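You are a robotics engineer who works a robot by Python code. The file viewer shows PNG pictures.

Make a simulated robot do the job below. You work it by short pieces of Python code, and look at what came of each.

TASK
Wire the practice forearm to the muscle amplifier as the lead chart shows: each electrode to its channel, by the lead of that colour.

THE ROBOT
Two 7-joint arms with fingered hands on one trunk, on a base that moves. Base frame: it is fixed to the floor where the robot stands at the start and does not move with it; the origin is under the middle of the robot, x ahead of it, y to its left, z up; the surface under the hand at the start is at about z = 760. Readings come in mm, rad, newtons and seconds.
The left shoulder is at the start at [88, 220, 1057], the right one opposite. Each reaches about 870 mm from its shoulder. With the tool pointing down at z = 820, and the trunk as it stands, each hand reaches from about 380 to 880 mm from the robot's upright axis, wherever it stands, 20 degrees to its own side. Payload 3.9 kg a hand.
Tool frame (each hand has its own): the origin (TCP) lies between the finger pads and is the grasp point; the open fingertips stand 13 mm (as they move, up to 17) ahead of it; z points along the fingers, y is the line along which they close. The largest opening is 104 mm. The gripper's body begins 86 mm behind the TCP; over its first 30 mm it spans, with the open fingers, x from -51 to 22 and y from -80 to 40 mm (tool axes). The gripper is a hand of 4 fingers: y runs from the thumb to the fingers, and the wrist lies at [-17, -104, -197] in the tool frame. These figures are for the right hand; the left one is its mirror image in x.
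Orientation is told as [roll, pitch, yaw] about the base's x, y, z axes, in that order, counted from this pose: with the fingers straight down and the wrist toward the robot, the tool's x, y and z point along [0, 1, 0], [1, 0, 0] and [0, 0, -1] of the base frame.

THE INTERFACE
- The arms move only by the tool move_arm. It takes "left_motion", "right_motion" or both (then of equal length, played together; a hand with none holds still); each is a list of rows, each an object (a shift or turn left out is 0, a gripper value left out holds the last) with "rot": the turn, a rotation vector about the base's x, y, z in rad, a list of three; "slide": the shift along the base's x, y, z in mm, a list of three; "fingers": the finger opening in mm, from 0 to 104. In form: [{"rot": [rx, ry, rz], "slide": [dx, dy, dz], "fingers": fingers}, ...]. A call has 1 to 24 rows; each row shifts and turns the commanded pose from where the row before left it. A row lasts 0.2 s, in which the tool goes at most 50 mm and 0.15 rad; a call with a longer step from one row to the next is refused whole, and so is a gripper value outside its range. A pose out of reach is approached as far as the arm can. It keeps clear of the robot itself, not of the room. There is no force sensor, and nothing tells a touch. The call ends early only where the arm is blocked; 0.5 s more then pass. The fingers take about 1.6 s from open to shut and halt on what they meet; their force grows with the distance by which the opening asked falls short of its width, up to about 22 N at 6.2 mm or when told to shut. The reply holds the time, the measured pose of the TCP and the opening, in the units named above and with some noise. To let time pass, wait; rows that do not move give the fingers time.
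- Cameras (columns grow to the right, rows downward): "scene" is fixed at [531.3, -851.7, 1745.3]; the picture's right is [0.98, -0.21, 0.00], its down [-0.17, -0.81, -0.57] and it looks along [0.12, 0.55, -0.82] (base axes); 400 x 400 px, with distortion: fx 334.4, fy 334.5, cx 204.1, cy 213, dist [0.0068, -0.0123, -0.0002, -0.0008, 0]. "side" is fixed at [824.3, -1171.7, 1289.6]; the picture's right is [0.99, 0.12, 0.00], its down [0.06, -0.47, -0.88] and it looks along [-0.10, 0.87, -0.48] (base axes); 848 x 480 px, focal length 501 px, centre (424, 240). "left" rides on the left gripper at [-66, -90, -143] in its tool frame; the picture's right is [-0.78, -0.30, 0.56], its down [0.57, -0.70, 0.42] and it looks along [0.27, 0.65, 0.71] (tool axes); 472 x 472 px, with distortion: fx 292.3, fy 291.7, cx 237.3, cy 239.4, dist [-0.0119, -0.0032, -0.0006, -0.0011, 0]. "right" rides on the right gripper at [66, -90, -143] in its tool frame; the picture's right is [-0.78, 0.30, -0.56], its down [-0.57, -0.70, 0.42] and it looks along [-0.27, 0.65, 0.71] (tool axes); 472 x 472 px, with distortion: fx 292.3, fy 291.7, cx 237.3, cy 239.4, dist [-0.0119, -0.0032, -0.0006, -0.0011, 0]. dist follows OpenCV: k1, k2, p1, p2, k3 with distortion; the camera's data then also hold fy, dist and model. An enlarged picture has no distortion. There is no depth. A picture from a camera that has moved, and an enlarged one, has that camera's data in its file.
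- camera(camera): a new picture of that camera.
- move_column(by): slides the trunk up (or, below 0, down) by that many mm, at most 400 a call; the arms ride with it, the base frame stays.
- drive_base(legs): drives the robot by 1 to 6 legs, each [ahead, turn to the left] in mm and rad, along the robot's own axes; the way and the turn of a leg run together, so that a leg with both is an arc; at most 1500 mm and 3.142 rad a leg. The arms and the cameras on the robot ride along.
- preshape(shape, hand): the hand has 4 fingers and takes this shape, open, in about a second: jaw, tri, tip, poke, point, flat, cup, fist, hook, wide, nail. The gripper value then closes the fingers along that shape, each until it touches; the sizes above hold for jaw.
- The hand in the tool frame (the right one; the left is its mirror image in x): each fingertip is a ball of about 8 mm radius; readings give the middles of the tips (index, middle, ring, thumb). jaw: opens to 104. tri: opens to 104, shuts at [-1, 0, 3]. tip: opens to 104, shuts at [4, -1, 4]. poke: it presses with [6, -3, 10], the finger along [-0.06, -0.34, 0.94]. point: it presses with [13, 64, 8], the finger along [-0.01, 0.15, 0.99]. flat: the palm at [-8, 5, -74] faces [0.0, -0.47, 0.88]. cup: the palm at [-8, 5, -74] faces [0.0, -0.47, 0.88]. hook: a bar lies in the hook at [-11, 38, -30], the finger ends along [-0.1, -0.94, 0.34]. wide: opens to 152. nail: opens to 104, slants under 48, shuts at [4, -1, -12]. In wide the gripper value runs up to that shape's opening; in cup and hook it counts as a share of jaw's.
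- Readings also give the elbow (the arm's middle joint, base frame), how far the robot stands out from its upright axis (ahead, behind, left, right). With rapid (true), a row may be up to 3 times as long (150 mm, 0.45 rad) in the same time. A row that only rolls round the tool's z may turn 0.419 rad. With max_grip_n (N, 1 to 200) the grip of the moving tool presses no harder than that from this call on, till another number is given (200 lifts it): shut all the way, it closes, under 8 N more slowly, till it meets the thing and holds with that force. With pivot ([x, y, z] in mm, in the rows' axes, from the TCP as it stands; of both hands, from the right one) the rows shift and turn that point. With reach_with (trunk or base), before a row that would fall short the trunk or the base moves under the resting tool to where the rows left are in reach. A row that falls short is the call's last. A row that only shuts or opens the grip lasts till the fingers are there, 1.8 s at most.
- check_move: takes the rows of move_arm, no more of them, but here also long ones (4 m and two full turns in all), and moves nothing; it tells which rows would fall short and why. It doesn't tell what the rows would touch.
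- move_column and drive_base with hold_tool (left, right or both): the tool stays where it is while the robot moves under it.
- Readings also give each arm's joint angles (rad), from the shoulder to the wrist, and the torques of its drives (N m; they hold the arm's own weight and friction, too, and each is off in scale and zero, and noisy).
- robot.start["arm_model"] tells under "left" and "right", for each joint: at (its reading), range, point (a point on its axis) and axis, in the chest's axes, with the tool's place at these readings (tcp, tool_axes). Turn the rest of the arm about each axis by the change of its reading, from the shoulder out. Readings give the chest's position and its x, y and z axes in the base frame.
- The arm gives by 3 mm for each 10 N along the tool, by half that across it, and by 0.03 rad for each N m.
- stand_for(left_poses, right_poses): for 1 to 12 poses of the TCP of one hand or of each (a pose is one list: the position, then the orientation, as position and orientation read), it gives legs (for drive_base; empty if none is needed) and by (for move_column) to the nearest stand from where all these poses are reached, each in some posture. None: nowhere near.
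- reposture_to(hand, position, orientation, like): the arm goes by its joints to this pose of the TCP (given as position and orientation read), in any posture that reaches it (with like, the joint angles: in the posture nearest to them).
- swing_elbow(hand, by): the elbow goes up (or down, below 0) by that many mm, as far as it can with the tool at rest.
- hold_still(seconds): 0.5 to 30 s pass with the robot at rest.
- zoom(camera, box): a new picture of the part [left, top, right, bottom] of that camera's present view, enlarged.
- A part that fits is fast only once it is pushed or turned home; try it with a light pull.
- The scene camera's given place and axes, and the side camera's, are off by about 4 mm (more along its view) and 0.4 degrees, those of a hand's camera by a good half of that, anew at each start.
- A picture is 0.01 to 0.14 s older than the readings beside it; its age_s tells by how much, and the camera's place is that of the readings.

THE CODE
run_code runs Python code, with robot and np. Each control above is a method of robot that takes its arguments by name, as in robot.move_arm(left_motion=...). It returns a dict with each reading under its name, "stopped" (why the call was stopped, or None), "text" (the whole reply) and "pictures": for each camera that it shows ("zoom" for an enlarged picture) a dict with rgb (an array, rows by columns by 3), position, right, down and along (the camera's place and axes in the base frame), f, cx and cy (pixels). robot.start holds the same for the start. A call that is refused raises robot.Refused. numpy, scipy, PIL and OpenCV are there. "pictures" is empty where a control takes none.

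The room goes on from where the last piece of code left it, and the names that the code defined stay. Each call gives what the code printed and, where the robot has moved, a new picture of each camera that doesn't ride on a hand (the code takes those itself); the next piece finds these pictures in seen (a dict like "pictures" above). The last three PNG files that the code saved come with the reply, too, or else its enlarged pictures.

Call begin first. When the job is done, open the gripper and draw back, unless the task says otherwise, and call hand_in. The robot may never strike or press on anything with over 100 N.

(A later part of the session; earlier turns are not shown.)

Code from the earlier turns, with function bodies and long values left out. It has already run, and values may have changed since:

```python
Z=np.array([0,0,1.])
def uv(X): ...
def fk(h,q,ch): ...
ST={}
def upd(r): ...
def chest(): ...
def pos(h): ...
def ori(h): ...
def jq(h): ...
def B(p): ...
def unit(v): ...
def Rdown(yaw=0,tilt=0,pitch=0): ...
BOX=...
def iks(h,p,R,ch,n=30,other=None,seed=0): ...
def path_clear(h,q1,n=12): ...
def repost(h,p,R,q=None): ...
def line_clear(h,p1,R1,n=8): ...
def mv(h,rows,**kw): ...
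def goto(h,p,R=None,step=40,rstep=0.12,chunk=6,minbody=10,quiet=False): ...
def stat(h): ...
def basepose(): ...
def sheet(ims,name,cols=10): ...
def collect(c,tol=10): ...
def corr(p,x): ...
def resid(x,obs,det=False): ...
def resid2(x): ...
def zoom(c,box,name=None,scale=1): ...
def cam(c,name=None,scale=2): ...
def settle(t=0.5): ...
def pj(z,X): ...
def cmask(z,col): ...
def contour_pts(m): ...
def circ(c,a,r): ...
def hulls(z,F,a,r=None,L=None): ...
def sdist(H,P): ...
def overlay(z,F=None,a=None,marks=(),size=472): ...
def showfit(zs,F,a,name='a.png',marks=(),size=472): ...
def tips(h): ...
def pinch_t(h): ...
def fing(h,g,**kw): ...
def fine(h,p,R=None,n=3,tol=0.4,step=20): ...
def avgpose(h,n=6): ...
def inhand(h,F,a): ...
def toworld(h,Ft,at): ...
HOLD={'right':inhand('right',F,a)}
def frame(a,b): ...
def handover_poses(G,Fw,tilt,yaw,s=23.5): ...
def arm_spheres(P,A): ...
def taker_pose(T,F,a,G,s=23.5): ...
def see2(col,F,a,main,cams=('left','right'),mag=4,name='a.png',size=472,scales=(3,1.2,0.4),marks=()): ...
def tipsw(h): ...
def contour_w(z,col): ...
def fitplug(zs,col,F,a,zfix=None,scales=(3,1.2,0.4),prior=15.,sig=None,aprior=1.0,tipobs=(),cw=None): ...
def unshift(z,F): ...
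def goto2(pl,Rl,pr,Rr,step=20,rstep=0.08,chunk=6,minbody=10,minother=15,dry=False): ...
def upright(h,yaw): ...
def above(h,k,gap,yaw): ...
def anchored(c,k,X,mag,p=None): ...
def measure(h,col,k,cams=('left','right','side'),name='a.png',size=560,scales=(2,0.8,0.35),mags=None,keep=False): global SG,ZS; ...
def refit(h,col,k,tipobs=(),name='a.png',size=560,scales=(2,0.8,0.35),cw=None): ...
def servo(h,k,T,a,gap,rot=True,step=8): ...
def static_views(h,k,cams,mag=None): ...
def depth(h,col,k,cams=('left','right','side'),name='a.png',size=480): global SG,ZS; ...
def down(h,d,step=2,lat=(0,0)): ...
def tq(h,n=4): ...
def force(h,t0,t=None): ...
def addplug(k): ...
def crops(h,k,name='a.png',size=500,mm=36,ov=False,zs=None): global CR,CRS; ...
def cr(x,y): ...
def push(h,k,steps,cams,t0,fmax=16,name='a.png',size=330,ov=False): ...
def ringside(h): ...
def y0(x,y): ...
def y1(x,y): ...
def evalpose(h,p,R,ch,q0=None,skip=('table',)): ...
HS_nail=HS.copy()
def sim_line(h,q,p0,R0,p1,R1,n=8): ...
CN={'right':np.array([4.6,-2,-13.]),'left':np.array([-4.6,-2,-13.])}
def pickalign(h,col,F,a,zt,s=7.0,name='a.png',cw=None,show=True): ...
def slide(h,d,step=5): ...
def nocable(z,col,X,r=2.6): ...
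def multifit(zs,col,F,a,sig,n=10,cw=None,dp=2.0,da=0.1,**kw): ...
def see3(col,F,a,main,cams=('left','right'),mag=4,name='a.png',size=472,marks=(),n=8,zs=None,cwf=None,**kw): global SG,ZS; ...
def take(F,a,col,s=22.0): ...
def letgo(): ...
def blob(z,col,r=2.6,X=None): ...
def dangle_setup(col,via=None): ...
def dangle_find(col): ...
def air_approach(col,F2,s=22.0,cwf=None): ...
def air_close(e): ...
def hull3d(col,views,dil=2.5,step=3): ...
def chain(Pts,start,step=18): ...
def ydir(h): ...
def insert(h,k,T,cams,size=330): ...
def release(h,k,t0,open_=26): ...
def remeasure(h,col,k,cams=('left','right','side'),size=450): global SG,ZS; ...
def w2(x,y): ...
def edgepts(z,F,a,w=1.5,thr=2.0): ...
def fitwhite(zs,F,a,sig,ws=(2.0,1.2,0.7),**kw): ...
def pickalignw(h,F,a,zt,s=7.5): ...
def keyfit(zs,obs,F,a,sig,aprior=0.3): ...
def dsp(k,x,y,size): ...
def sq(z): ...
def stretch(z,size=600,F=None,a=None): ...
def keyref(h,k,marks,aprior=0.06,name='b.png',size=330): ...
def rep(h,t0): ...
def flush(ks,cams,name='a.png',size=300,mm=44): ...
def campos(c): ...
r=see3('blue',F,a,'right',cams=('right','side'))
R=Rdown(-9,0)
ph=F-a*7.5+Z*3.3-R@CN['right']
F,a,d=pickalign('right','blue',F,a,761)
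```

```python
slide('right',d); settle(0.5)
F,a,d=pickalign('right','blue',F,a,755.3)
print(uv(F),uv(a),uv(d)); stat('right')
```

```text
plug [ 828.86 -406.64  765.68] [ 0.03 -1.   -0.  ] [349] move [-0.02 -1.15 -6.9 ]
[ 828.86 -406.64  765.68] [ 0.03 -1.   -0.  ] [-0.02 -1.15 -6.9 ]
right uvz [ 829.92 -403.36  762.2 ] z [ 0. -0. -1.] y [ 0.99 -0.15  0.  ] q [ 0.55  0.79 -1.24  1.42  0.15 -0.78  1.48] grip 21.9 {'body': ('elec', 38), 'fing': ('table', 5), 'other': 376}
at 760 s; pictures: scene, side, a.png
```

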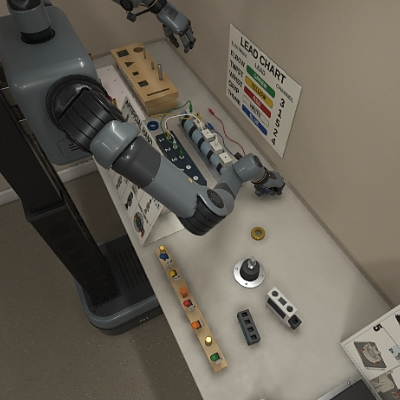

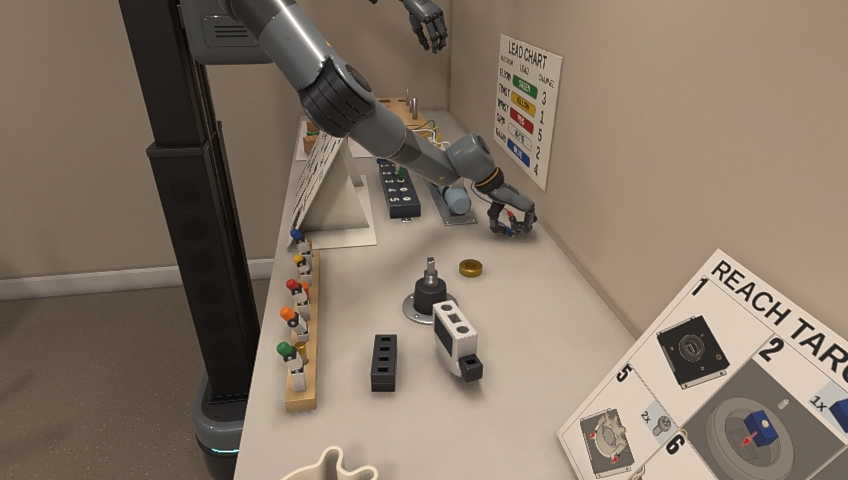

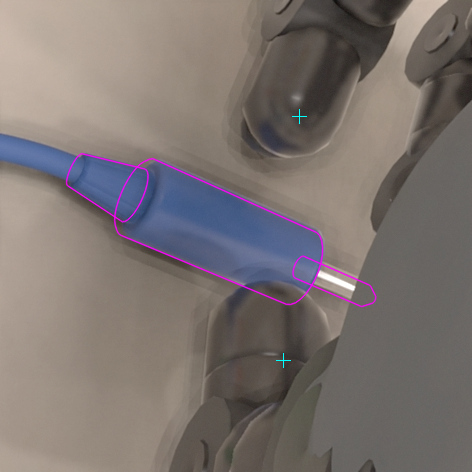

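```python
slide('right',d*np.array([1,1,0])); slide('right',d*np.array([0,0,1]),2)
fing('right',0,max_grip_n=5)
mv('right',[{'slide':[0,0,8]}]*4) if False else slide('right',Z*32,8)
stat('right')
HOLD['right']=(np.array([-3.3,0.3,-8.7]),unit(np.array([-0.92,0.38,-0.06])))
F,a=toworld('right',*HOLD['right'])
F,a,_=see3('blue',F,a,'right',cams=('right','side'))
print(inhand('right',F,a))
```

```text
right uvz [ 829.52 -404.38  785.1 ] z [ 0. -0. -1.] y [ 0.99 -0.15  0.  ] q [ 0.56  0.84 -1.21  1.51  0.19 -0.83  1.45] grip 6.3 {'body': ('elec', 60), 'fing': ('table', 30), 'other': 367}
fit [ 831.07 -409.9   794.6 ] [ 0.07 -0.98  0.21] [396, 49] [[0.0, 0.0], [-1.6, -2.6]]
(array([-5.23,  2.38, -9.49]), array([-0.95,  0.22, -0.21]))
at 766 s; pictures: scene, side, a.png
```

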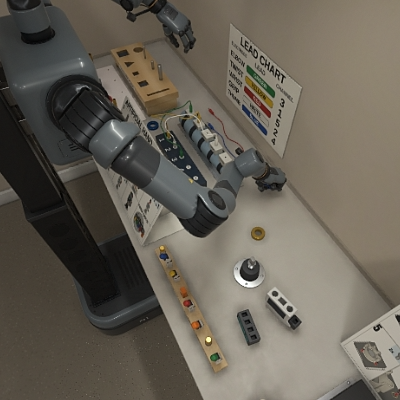

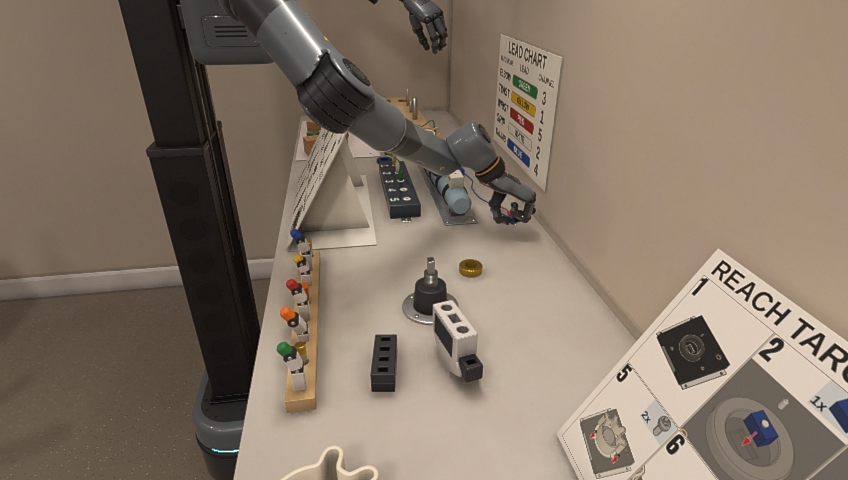

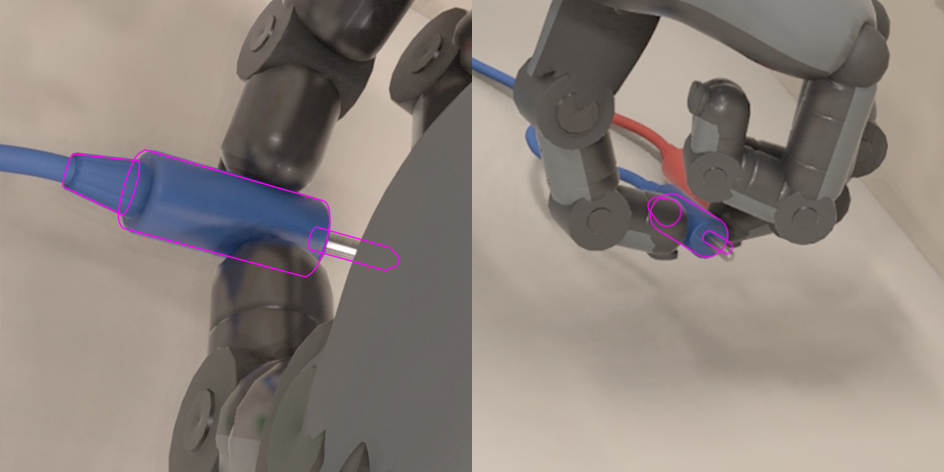

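```python
goto('right',B([830,-385,920]),Rdown(-9,0),step=22,rstep=0.1)
upd(robot.move_column(by=50))
goto('right',B([832,-340,1100]),Rdown(-5,5),step=25,rstep=0.1)
cam('scene','c1.png')
goto('right',B([832,-350,1195]),Rdown(0,10),step=25,rstep=0.1)
cam('side','s1.png')
goto('right',B([820,-470,1190]),Rdown(20,10),step=20,rstep=0.1)
cam('right','r.png')
```

```text
right uvz [ 828.72 -386.35  920.5 ] z [-0.01  0.   -1.  ] y [ 0.99 -0.17 -0.01] q [ 0.67  1.03 -1.12  1.89  0.42 -1.1   1.38] grip 6.3 {'body': ('wall', 73), 'fing': ('wall', 46), 'other': 302}
right uvz [ 831.6  -340.22 1102.3 ] z [ 0.01  0.09 -1.  ] y [ 1.   -0.08  0.  ] q [ 0.83  1.11 -0.98  2.09  0.69 -1.24  1.3 ] grip 6.9 {'body': ('wall', 72), 'fing': ('chart', 42), 'other': 276}
right uvz [ 832.41 -350.35 1193.2 ] z [-0.    0.17 -0.98] y [ 1. -0. -0.] q [ 0.91  1.24 -0.8   2.13  1.02 -1.22  1.15] grip 6.9 {'body': ('wall', 67), 'fing': ('wall', 44), 'other': 339}
right uvz [ 821.22 -468.41 1191.6 ] z [-0.07  0.16 -0.99] y [ 0.94  0.34 -0.01] q [ 0.73  1.53 -0.62  1.98  1.59 -0.96  0.36] grip 7.0 {'body': ('wall', 70), 'fing': ('wall', 59), 'other': 431}
at 776 s; pictures: scene, side, c1.png, s1.png, r.png
```

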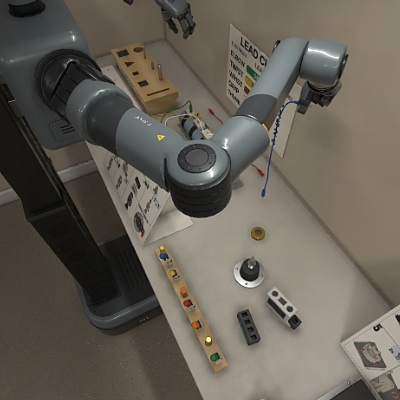

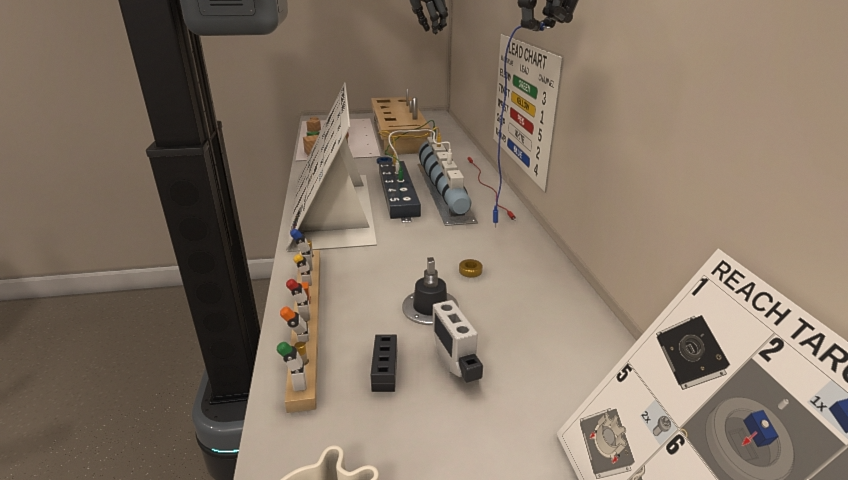

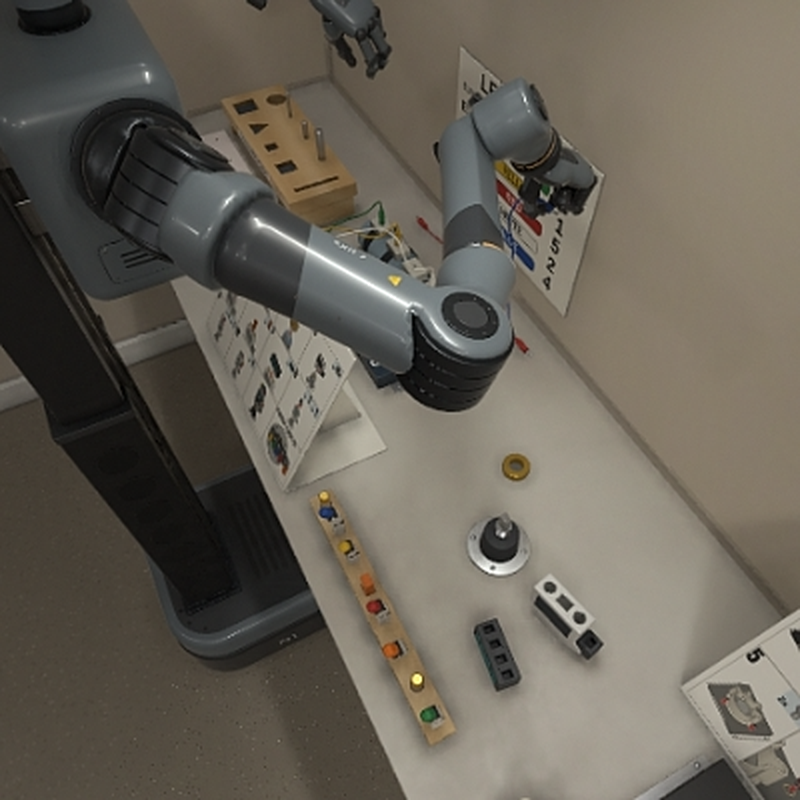

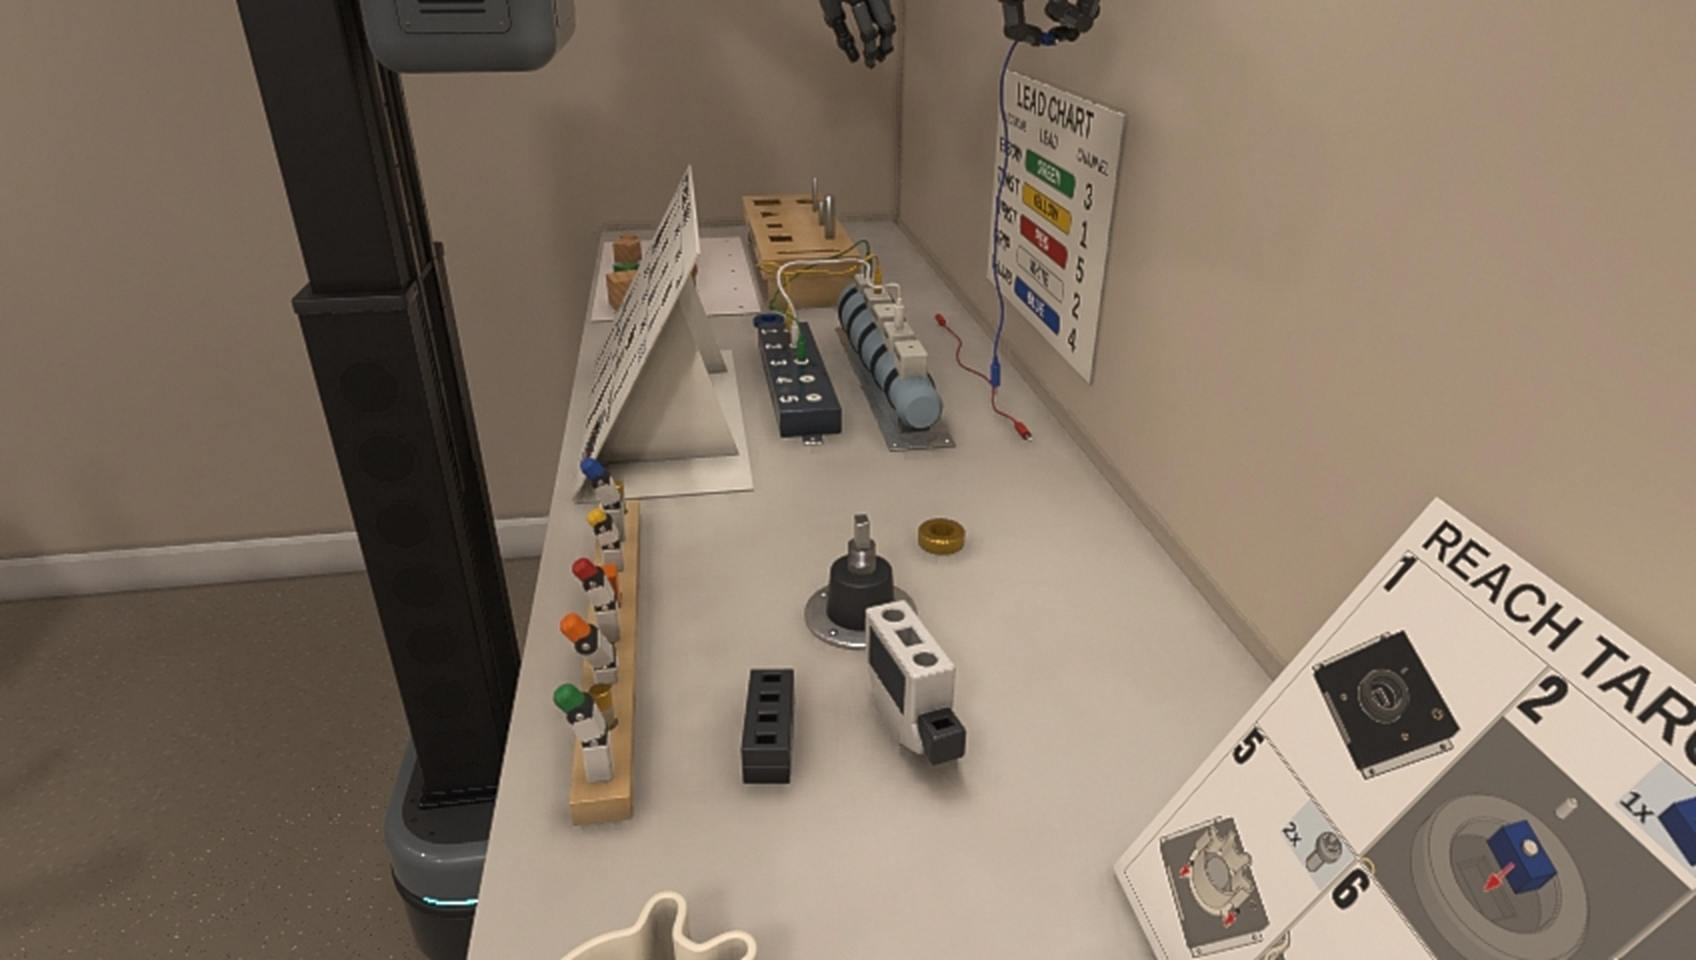

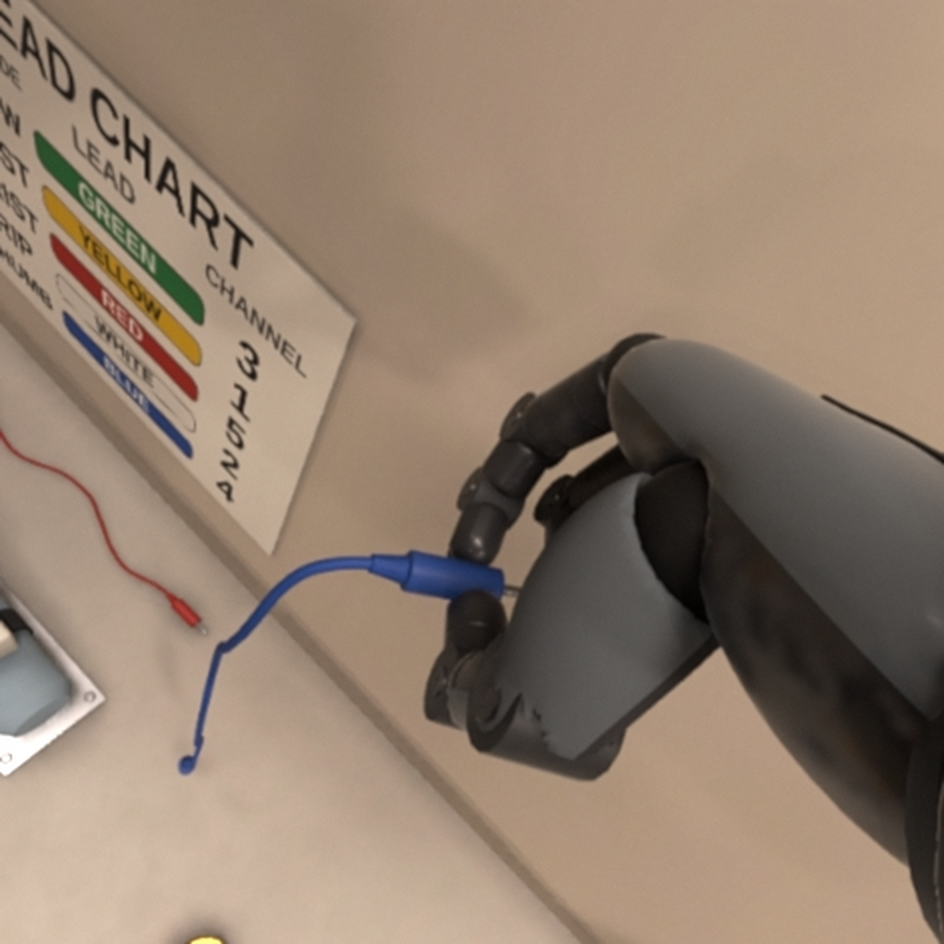

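```python
HOLD['right']=(np.array([-4.3,1.2,-9.0]),unit(np.array([-0.93,0.33,-0.1])))
goto('right',B([770,-460,1110]),Rdown(45,10),step=20,rstep=0.1)
HO=(B([760,-390,1060]),35,-80); (pG,RG),(pT,RT)=handover_poses('right',*HO)
print(uv(pG),uv(pT))
goto('right',pG,RG,step=15,rstep=0.08)
fing('left',29)
goto('left',B([730,-100,1180]),Rdown(-60,20),step=30,rstep=0.12)
goto('left',pT+RT@np.array([90,0,-50.]),RT,step=25,rstep=0.12)
settle(0.5)
F,a=toworld('right',*HOLD['right'])
F,a,_=see3('blue',F,a,'left')
print(inhand('right',F,a))
cam('left','l.png')
```

```text
right uvz [ 771.75 -460.91 1109.8 ] z [-0.12  0.13 -0.98] y [0.7  0.71 0.01] q [ 0.54  1.5  -0.58  1.96  1.86 -0.92 -0.28] grip 6.3 {'body': ('wall', 109), 'fing': ('wall', 100), 'other': 432}
[ 755.76 -382.11 1064.55] [ 743.8  -392.35 1081.63]
right uvz [ 754.62 -381.17 1064.2 ] z [-0.23  0.97  0.08] y [0.94 0.2  0.27] q [ 0.13  0.64 -0.07  1.36  2.5  -1.24 -0.35] grip 6.4 {'body': ('spindle', 73), 'fing': ('wall', 118), 'other': 414}
left uvz [ 728.7   -99.03 1180.4 ] z [ 0.29  0.17 -0.94] y [ 0.51 -0.86 -0.  ] q [-0.75  2.51  0.76  2.37  1.05 -0.41  0.74] grip 27.7 {'body': ('wall', 186), 'fing': ('wall', 165), 'other': 304}
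left uvz [ 735.9  -166.73 1187.3 ] z [ 0.4   0.12 -0.91] y [ 0.39 -0.92  0.05] q [-1.15  2.56  1.18  2.29  0.9  -0.56  0.69] grip 27.7 {'body': ('wall', 186), 'fing': ('wall', 163), 'other': 261}
SHORT by [  52.26 -217.8   -13.1 ]
fit [ 755.92 -386.83 1062.11] [ 0.59  0.07 -0.8 ] [166, 416] [[0.0, -0.0], [2.7, -0.7]]
(array([-1.11, -0.73, -7.58]), array([-0.93,  0.35, -0.14]))
at 806 s; pictures: scene, side, a.png, l.png
```

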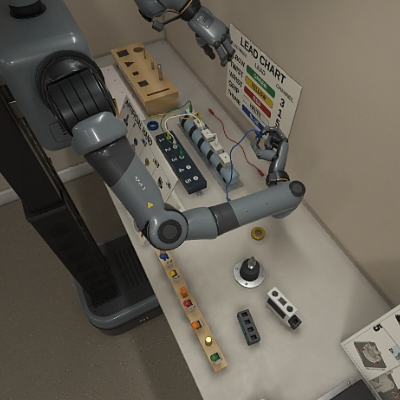

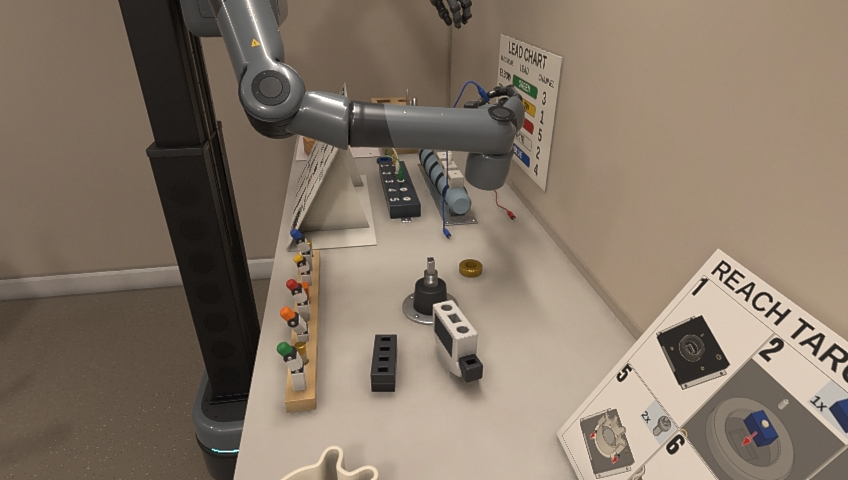

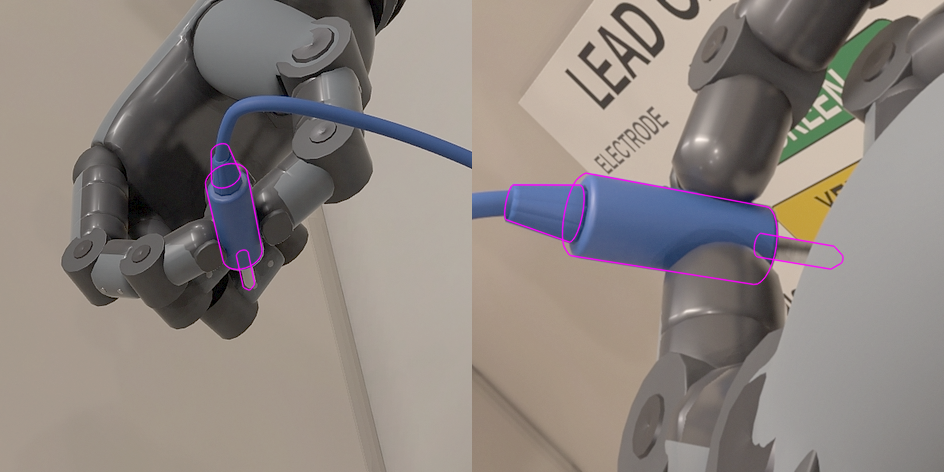

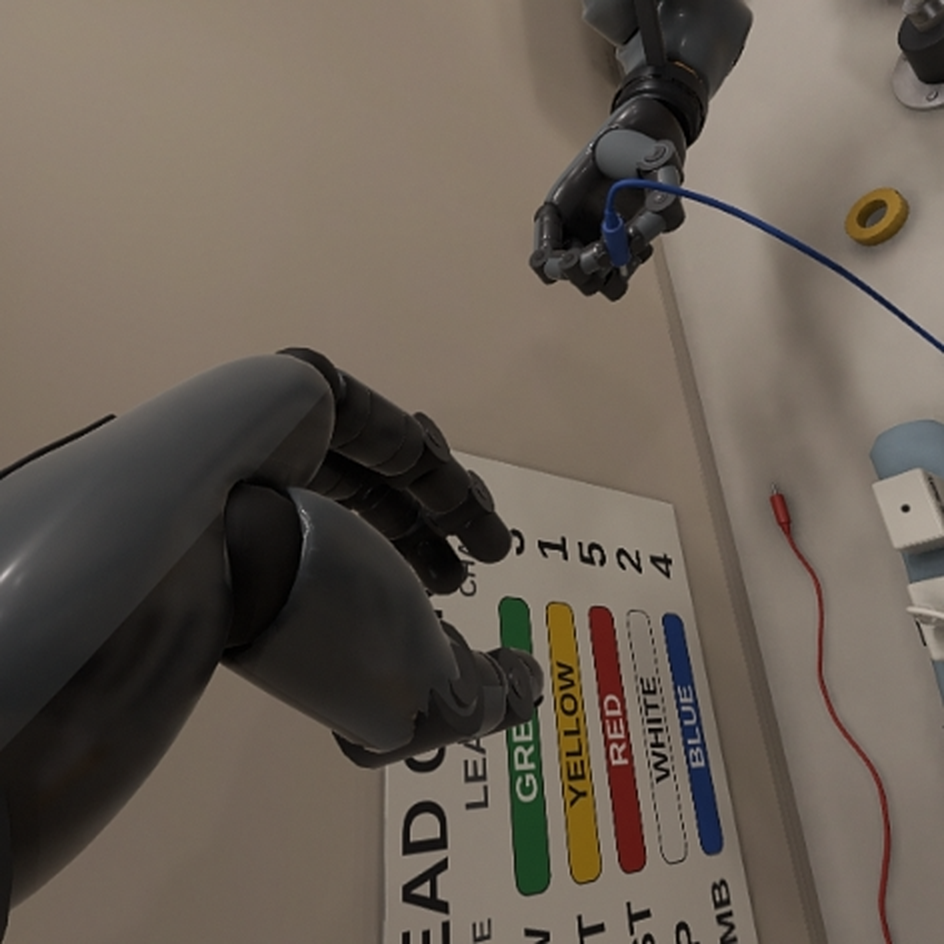

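```python
print([np.round(j['range'],2).tolist() for j in robot.start['arm_model']['left']['joints']] if 'joints' in robot.start['arm_model']['left'] else robot.start['arm_model']['left'].keys())
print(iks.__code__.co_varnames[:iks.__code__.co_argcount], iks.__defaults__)
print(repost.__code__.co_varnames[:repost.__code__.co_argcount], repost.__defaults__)
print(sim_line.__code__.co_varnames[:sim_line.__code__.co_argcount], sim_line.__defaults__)
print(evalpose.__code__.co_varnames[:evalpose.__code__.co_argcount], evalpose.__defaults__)
print(uv(chest()[0]))
print({k:v for k,v in ST.items() if 'elbow' in k} if isinstance(ST,dict) else type(ST))
tg=pT+RT@np.array([90,0,-50.])
try:
    S=iks('left',tg,RT)
    for s in S[:12]: print(np.round(s,2) if isinstance(s,np.ndarray) else s)
except Exception as e: print(e)
```

```text
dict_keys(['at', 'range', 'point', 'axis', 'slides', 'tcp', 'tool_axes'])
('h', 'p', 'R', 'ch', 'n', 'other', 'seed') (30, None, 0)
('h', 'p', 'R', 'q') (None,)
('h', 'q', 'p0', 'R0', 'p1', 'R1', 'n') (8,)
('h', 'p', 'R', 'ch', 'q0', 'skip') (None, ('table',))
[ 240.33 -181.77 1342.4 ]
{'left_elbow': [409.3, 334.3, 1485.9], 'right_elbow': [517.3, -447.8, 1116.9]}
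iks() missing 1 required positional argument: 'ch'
at 806 s; pictures: none, as the robot has not moved
```

```python
print(np.round(robot.start['arm_model']['left']['range'],2).tolist())
ch=chest()
for nm,(p_,R_) in {'here':(pos('left'),ori('left')),'tg':(tg,RT),'T':(pT,RT)}.items():
    S=iks('left',p_,R_,ch)
    print(nm,len(S))
    for s in S[:10]: print('  ',[np.round(x,2).tolist() if isinstance(x,(np.ndarray,float)) else x for x in s] if isinstance(s,(tuple,list)) else np.round(s,2))
```

```text
[[-1.15, 2.97], [-0.4, 2.57], [-2.57, 2.57], [0.03, 2.51], [-2.86, 2.86], [-2.01, 2.01], [-3.0, 3.0]]
here 17
   [2.44, [2.34, 1.05, -2.21, 2.08, -1.72, 0.34, -2.78], {'body': ('wall', 188), 'fing': ('wall', 164)}, 0.22]
   [2.27, [0.72, 0.78, -0.72, 2.38, 0.72, -1.4, 0.09], {'body': ('sign', 177), 'fing': ('wall', 164)}, 0.13]
   [2.27, [0.71, 0.71, -0.44, 2.1, -2.23, 1.42, 2.87], {'body': ('sign', 169), 'fing': ('wall', 164)}, 0.13]
   [2.24, [0.82, 0.9, -0.81, 2.39, 0.77, -1.29, 0.18], {'body': ('wall', 188), 'fing': ('wall', 164)}, 0.12]
   [2.24, [0.83, 0.91, -0.82, 2.39, 0.77, -1.29, 0.19], {'body': ('wall', 188), 'fing': ('wall', 164)}, 0.12]
   [2.21, [2.74, 0.63, -2.46, 2.18, -2.76, 0.14, -1.28], {'body': ('wall', 188), 'fing': ('wall', 164)}, 0.11]
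   [2.2, [1.07, 1.11, -1.06, 2.41, 0.83, -1.09, 0.35], {'body': ('wall', 188), 'fing': ('wall', 164)}, 0.1]
   [2.18, [1.31, 1.21, -1.3, 2.42, 0.84, -0.94, 0.47], {'body': ('wall', 188), 'fing': ('wall', 164)}, 0.09]
   [2.02, [1.63, 1.22, -1.44, 2.1, -1.86, 0.76, -2.99], {'body': ('wall', 188), 'fing': ('wall', 164)}, 0.01]
   [2.02, [1.63, 1.22, -1.44, 2.1, -1.86, 0.76, -2.99], {'body': ('wall', 188), 'fing': ('wall', 164)}, 0.01]
tg 19
   [3.0, [1.69, 0.48, -1.59, 1.79, 0.78, -0.84, 0.49], {'body': ('wall', 152), 'fing': ('wall', 125)}, 0.72]
   [3.0, [1.88, 0.48, -1.77, 1.79, 0.81, -0.69, 0.66], {'body': ('wall', 152), 'fing': ('wall', 125)}, 0.72]
   [3.0, [1.07, 0.19, -1.01, 1.72, 0.48, -1.27, -0.07], {'body': ('sign', 142), 'fing': ('wall', 125)}, 0.59]
   [2.94, [0.96, 0.07, -0.91, 1.7, 0.38, -1.33, -0.2], {'body': ('sign', 105), 'fing': ('wall', 125)}, 0.47]
   [2.82, [0.91, 0.01, -0.86, 1.69, 0.32, -1.36, -0.27], {'body': ('sign', 87), 'fing': ('wall', 125)}, 0.41]
   [2.53, [0.85, -0.07, -0.81, 1.67, 0.25, -1.38, -0.35], {'body': ('sign', 69), 'fing': ('wall', 125)}, 0.33]
   [2.43, [2.72, -0.07, -2.35, 1.52, -2.63, 0.01, -1.19], {'body': ('wall', 152), 'fing': ('wall', 125)}, 0.22]
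   [2.36, [1.19, 0.26, -0.85, 1.51, -2.43, 1.18, 2.82], {'body': ('wall', 152), 'fing': ('wall', 125)}, 0.18]
   [2.22, [0.9, -0.02, -0.54, 1.55, -2.75, 1.36, 2.52], {'body': ('sign', 92), 'fing': ('wall', 125)}, 0.11]
   [2.16, [2.8, -0.15, -2.4, 1.68, 2.78, 0.19, -0.21], {'body': ('wall', 152), 'fing': ('wall', 125)}, 0.08]
T 16
   [3.0, [1.52, 0.38, -1.68, 1.8, 0.48, -0.89, 0.67], {'body': ('sign', 132), 'fing': ('wall', 170)}, 0.72]
   [3.0, [1.51, 0.38, -1.68, 1.8, 0.48, -0.89, 0.66], {'body': ('sign', 132), 'fing': ('wall', 170)}, 0.72]
   [2.86, [0.84, 0.13, -1.15, 1.73, 0.23, -1.2, -0.02], {'body': ('sign', 69), 'fing': ('wall', 170)}, 0.54]
   [2.69, [0.8, 0.1, -1.11, 1.73, 0.2, -1.21, -0.08], {'body': ('sign', 55), 'fing': ('wall', 170)}, 0.5]
   [2.49, [2.58, -0.16, -2.26, 1.55, -2.48, 0.24, -1.39], {'body': ('sign', 132), 'fing': ('wall', 170)}, 0.24]
   [2.37, [1.63, 0.35, -1.52, 1.56, -2.3, 0.81, -2.82], {'body': ('sign', 132), 'fing': ('wall', 170)}, 0.19]
   [2.3, [0.93, 0.18, -0.9, 1.61, -2.69, 1.16, 2.85], {'body': ('sign', 104), 'fing': ('wall', 170)}, 0.15]
   [2.28, [0.72, 0.03, -1.05, 1.71, 0.14, -1.23, -0.17], {'body': ('sign', 33), 'fing': ('wall', 170)}, 0.43]
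   [2.19, [0.85, 0.12, -0.83, 1.61, -2.75, 1.19, 2.76], {'body': ('sign', 77), 'fing': ('wall', 170)}, 0.11]
   [2.14, [1.01, 0.22, -0.97, 1.6, -2.63, 1.13, 2.93], {'body': ('sign', 128), 'fing': ('wall', 170)}, 0.07]
at 806 s; pictures: none, as the robot has not moved
```

```python
r=robot.swing_elbow(hand='left',by=-200); upd(r); stat('left'); print(ST['left_elbow'], uv(np.array(ST['left_elbow'])))
print(line_clear('left',tg,RT))
```

```text
left uvz [ 735.88 -166.83 1187.3 ] z [ 0.4   0.12 -0.91] y [ 0.39 -0.92  0.05] q [-1.15  2.56  1.18  2.29  0.9  -0.56  0.69] grip 27.7 {'body': ('wall', 186), 'fing': ('wall', 163), 'other': 261}
[409.3, 334.3, 1485.9] [ 486.31  206.84 1485.9 ]
{'ok': False, 'mg': 0.01, 'body': ('wall', 193), 'fing': ('wall', 169), 'other': 262}
at 807 s; pictures: scene, side
```

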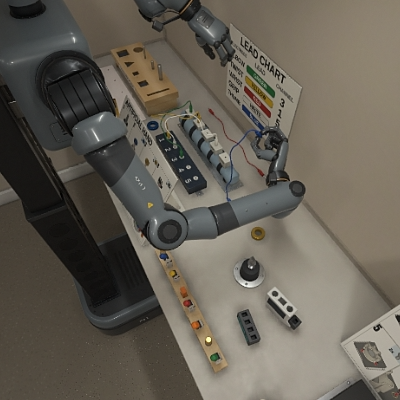

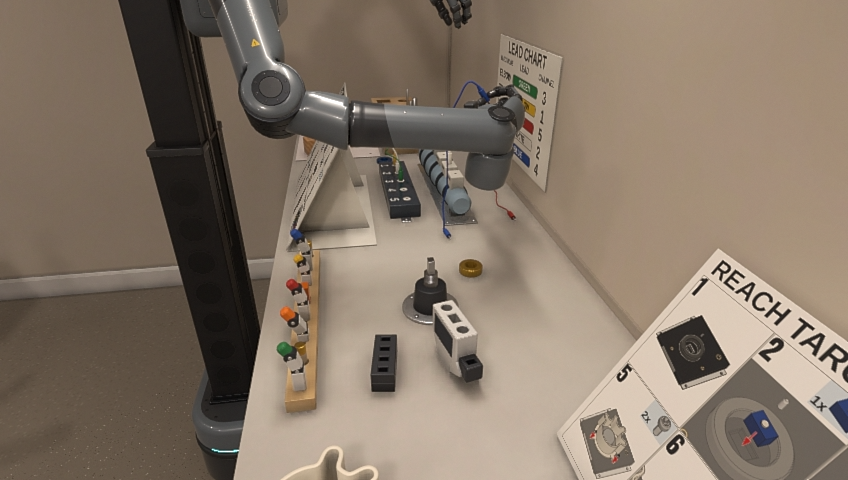

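```python
goto('left',B([740,40,1160]),Rdown(-60,20),step=40,rstep=0.12)
r=robot.swing_elbow(hand='left',by=-200); upd(r); stat('left'); print(uv(np.array(ST['left_elbow'])))
print(line_clear('left',B([730,-100,1180]),Rdown(-60,20)), line_clear('left',tg,RT))
```

```text
left uvz [ 742.82   38.8  1160.  ] z [ 0.3   0.17 -0.94] y [ 0.5  -0.87  0.  ] q [-0.78  2.09  0.66  2.35  1.43 -0.45 -0.04] grip 27.7 {'body': ('wall', 172), 'fing': ('wall', 151), 'other': 410}
left uvz [ 744.25   40.15 1159.5 ] z [ 0.3   0.17 -0.94] y [ 0.5  -0.87  0.  ] q [-0.88  2.07  0.76  2.34  1.41 -0.47 -0.04] grip 27.7 {'body': ('wall', 172), 'fing': ('wall', 151), 'other': 411}
[ 371.93  298.07 1463.  ]
{'ok': True, 'mg': 0.12, 'body': ('wall', 172), 'fing': ('wall', 151), 'other': 303} {'ok': False, 'mg': 0.01, 'body': ('wall', 163), 'fing': ('wall', 140), 'other': 260}
at 809 s; pictures: scene, side
```

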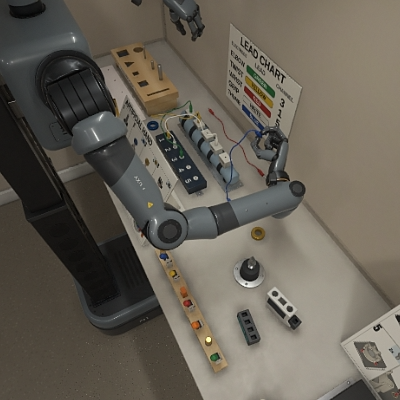

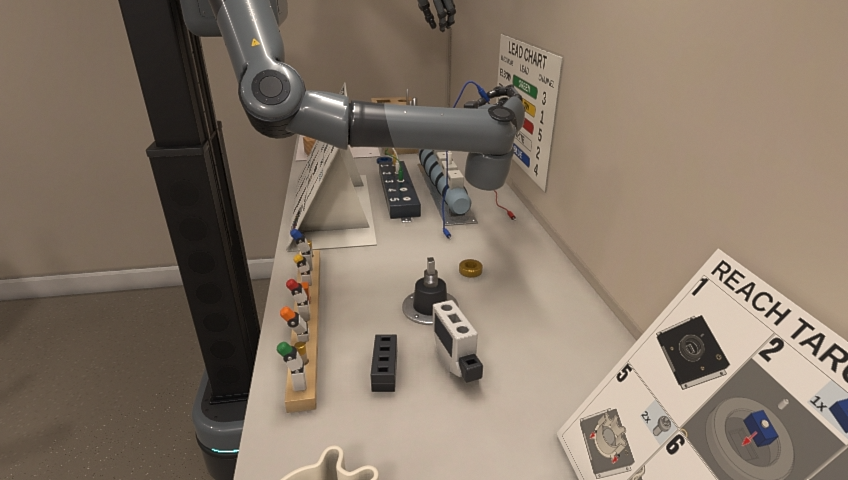

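```python
ch=chest()
pL=B([740,20,1170]); RL=Rdown(-60,20)
S=iks('left',pL,RL,ch,n=40)
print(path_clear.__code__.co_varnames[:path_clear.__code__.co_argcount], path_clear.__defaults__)
c=[s for s in S if 0.3<s[1][0]<1.3 and 0<s[1][4]<2]
for s in c[:6]:
    print(np.round(s[1],2),s[2],s[3])
    try: print(path_clear('left',jq('left'),s[1]))
    except Exception as e: print(e)
```

```text
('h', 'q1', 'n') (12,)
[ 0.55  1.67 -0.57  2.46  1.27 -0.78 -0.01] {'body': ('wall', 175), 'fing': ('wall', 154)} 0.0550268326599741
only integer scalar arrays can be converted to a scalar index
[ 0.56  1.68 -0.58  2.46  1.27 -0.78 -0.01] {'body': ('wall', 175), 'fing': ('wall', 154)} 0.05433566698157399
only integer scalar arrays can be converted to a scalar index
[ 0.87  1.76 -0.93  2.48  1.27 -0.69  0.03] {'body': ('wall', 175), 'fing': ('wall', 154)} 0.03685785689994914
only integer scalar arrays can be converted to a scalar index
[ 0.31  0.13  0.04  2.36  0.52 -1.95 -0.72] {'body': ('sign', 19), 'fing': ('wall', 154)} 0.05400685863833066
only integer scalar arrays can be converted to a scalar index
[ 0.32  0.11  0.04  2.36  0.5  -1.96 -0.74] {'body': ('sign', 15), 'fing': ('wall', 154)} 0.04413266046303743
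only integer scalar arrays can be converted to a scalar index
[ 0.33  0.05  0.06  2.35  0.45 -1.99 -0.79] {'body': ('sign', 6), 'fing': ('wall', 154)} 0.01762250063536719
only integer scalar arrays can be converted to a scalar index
at 809 s; pictures: none, as the robot has not moved
```

```python
pL=B([765,-10,1160]); RL=Rdown(-60,20)
S=iks('left',pL,RL,ch,n=40)
c=[s for s in S if 0.3<s[1][0]<1.4 and 0.7<s[1][4]<2 and s[1][1]>0.6]
for s in c[:6]:
    print(np.round(s[1],2),s[2],round(s[3],2), path_clear('left',s[1]))
q0=jq('left'); q1=c[0][1]
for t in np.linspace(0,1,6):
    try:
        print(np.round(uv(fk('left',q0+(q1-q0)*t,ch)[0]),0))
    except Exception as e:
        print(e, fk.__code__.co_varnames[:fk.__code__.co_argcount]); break
```

```text
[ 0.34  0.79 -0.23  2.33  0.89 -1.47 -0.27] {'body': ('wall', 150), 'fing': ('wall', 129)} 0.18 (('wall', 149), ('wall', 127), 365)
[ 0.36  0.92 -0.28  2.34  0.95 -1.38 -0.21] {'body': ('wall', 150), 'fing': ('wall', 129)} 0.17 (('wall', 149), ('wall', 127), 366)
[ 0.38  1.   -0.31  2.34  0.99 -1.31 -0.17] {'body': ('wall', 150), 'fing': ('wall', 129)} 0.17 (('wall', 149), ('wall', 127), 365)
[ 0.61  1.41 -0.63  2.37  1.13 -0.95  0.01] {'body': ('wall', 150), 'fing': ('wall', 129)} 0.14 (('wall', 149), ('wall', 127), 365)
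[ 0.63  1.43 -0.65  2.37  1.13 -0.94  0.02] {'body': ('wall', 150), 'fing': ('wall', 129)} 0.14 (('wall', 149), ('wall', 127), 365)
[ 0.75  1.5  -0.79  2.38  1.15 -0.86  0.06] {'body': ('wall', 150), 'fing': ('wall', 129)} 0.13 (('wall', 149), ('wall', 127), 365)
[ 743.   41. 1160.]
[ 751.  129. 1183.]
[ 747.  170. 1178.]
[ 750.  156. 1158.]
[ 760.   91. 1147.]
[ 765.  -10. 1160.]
at 809 s; pictures: none, as the robot has not moved
```

```python
repost('left',pL,RL,c[3][1])
stat('left')
print(line_clear('left',tg,RT))
goto('left',B([755,-130,1180]),Rdown(-60,20),step=35,rstep=0.12)
goto('left',tg,RT,step=30,rstep=0.12)
settle(0.5)
F,a=toworld('right',*HOLD['right'])
F,a,_=see3('blue',F,a,'left')
print(inhand('right',F,a))
```

```text
left uvz [ 764.88   -9.99 1160.7 ] z [ 0.29  0.17 -0.94] y [ 0.5  -0.86  0.  ] q [ 0.6   1.41 -0.62  2.37  1.12 -0.96  0.01] grip 27.7 {'body': ('wall', 150), 'fing': ('wall', 129), 'other': 365}
{'ok': True, 'mg': 0.15, 'body': ('wall', 150), 'fing': ('wall', 125), 'other': 143}
left uvz [ 753.21 -130.83 1179.4 ] z [ 0.3   0.17 -0.94] y [ 0.5  -0.87  0.  ] q [ 0.88  1.02 -0.84  2.35  0.89 -1.25  0.26] grip 27.7 {'body': ('wall', 161), 'fing': ('wall', 140), 'other': 275}
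left uvz [ 788.6  -384.27 1174.5 ] z [ 0.57  0.1  -0.82] y [ 0.17 -0.99 -0.  ] q [ 1.27  0.34 -1.2   1.75  0.62 -1.13  0.13] grip 27.7 {'body': ('wall', 151), 'fing': ('wall', 125), 'other': 142}
fit [ 757.29 -386.09 1061.49] [ 0.65  0.1  -0.76] [141, 393] [[0.0, -0.0], [2.0, -0.8]]
(array([-2.13,  0.5 , -7.1 ]), array([-0.9 ,  0.43, -0.11]))
at 817 s; pictures: scene, side, a.png
```

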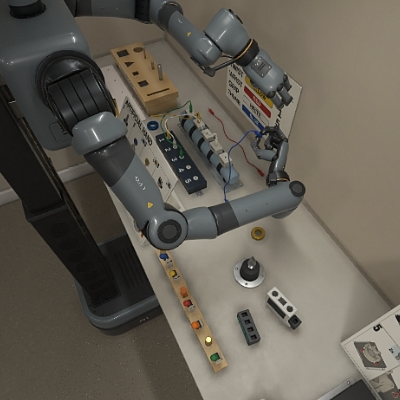

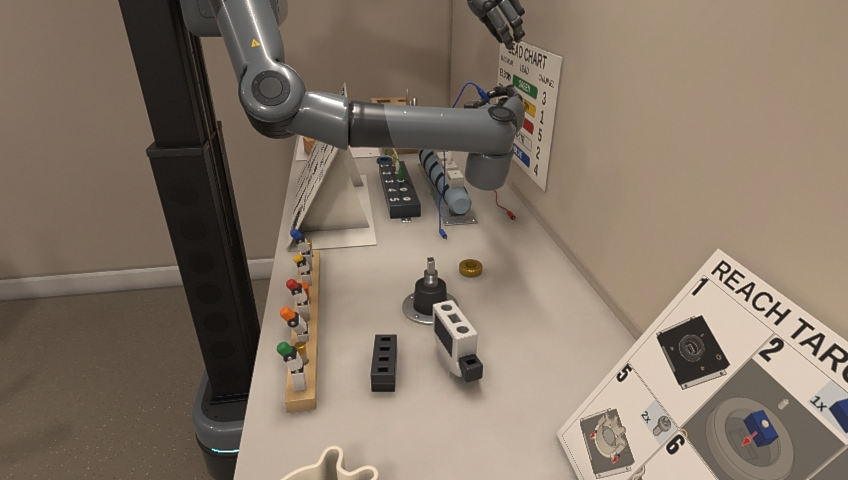

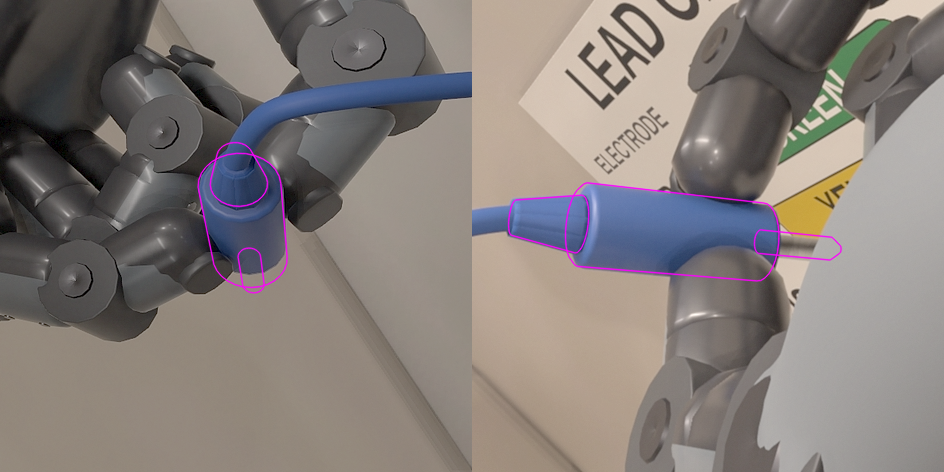

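```python
pT2,RT2=taker_pose('left',F,a,'right')
goto('left',pT2+RT2@np.array([30,0,-45.]),RT2,step=20,rstep=0.1,minbody=0)
goto('left',pT2+RT2@np.array([8,0,-24.]),RT2,step=12,rstep=0.1,minbody=0)
settle(0.5)
F,a,_=see3('blue',F,a,'left')
print(inhand('right',F,a), inhand('left',F,a))
```

```text
left uvz [ 732.61 -388.83 1134.1 ] z [ 0.65  0.1  -0.75] y [ 0.16 -0.99  0.  ] q [ 1.18  0.32 -1.34  1.89  0.33 -1.2   0.27] grip 27.7 {'body': ('sign', 155), 'fing': ('wall', 187), 'other': 126}
left uvz [ 728.78 -391.99 1105.1 ] z [ 0.64  0.1  -0.76] y [ 0.16 -0.99  0.  ] q [ 1.15  0.31 -1.39  1.85  0.29 -1.15  0.3 ] grip 27.7 {'body': ('sign', 129), 'fing': ('wall', 190), 'other': 99}
fit [ 757.64 -389.77 1060.09] [ 0.59  0.   -0.81] [113, 266] [[0.0, -0.0], [-0.7, -0.2]]
(array([ -3.06,  -0.24, -10.77]), array([-0.92,  0.34, -0.2 ])) (array([-7.62,  2.52, 52.94]), array([-0.08,  0.09,  0.99]))
at 820 s; pictures: scene, side, a.png
```

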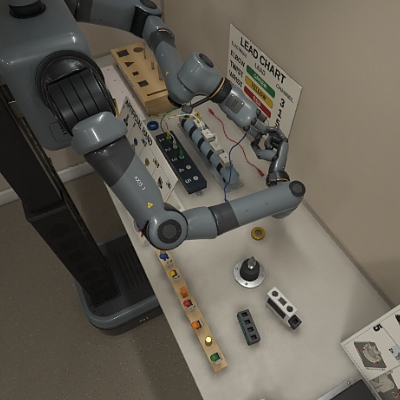

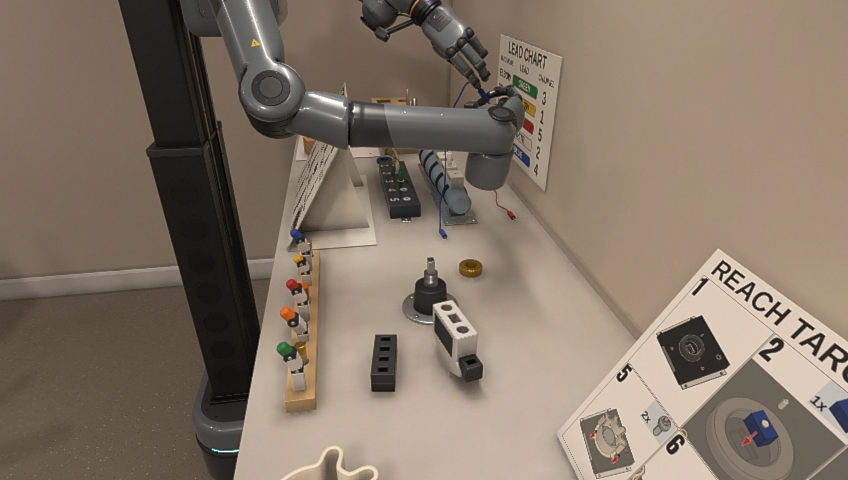

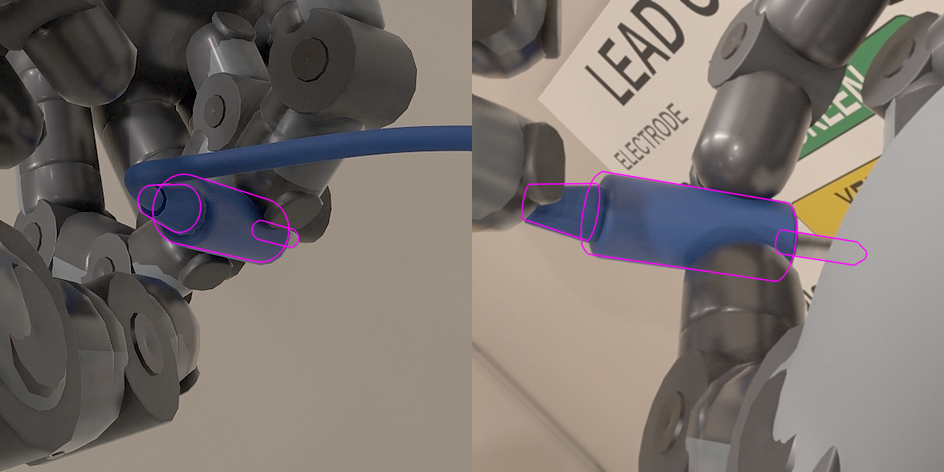

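```python
ok=take(F,a,'blue')
print(ok, np.round(tips('left'),1))
```

```text
left grip 4.0 [ -8.3  11.    4.3  11.3   9.6   3.5   0.7 -10.8   3. ]
True [[ -8.3  11.    4.3]
 [ 11.3   9.6   3.5]
 [ 30.4  -5.9 -61.9]
 [  0.7 -10.8   3. ]]
at 824 s; pictures: scene, side, b.png
```

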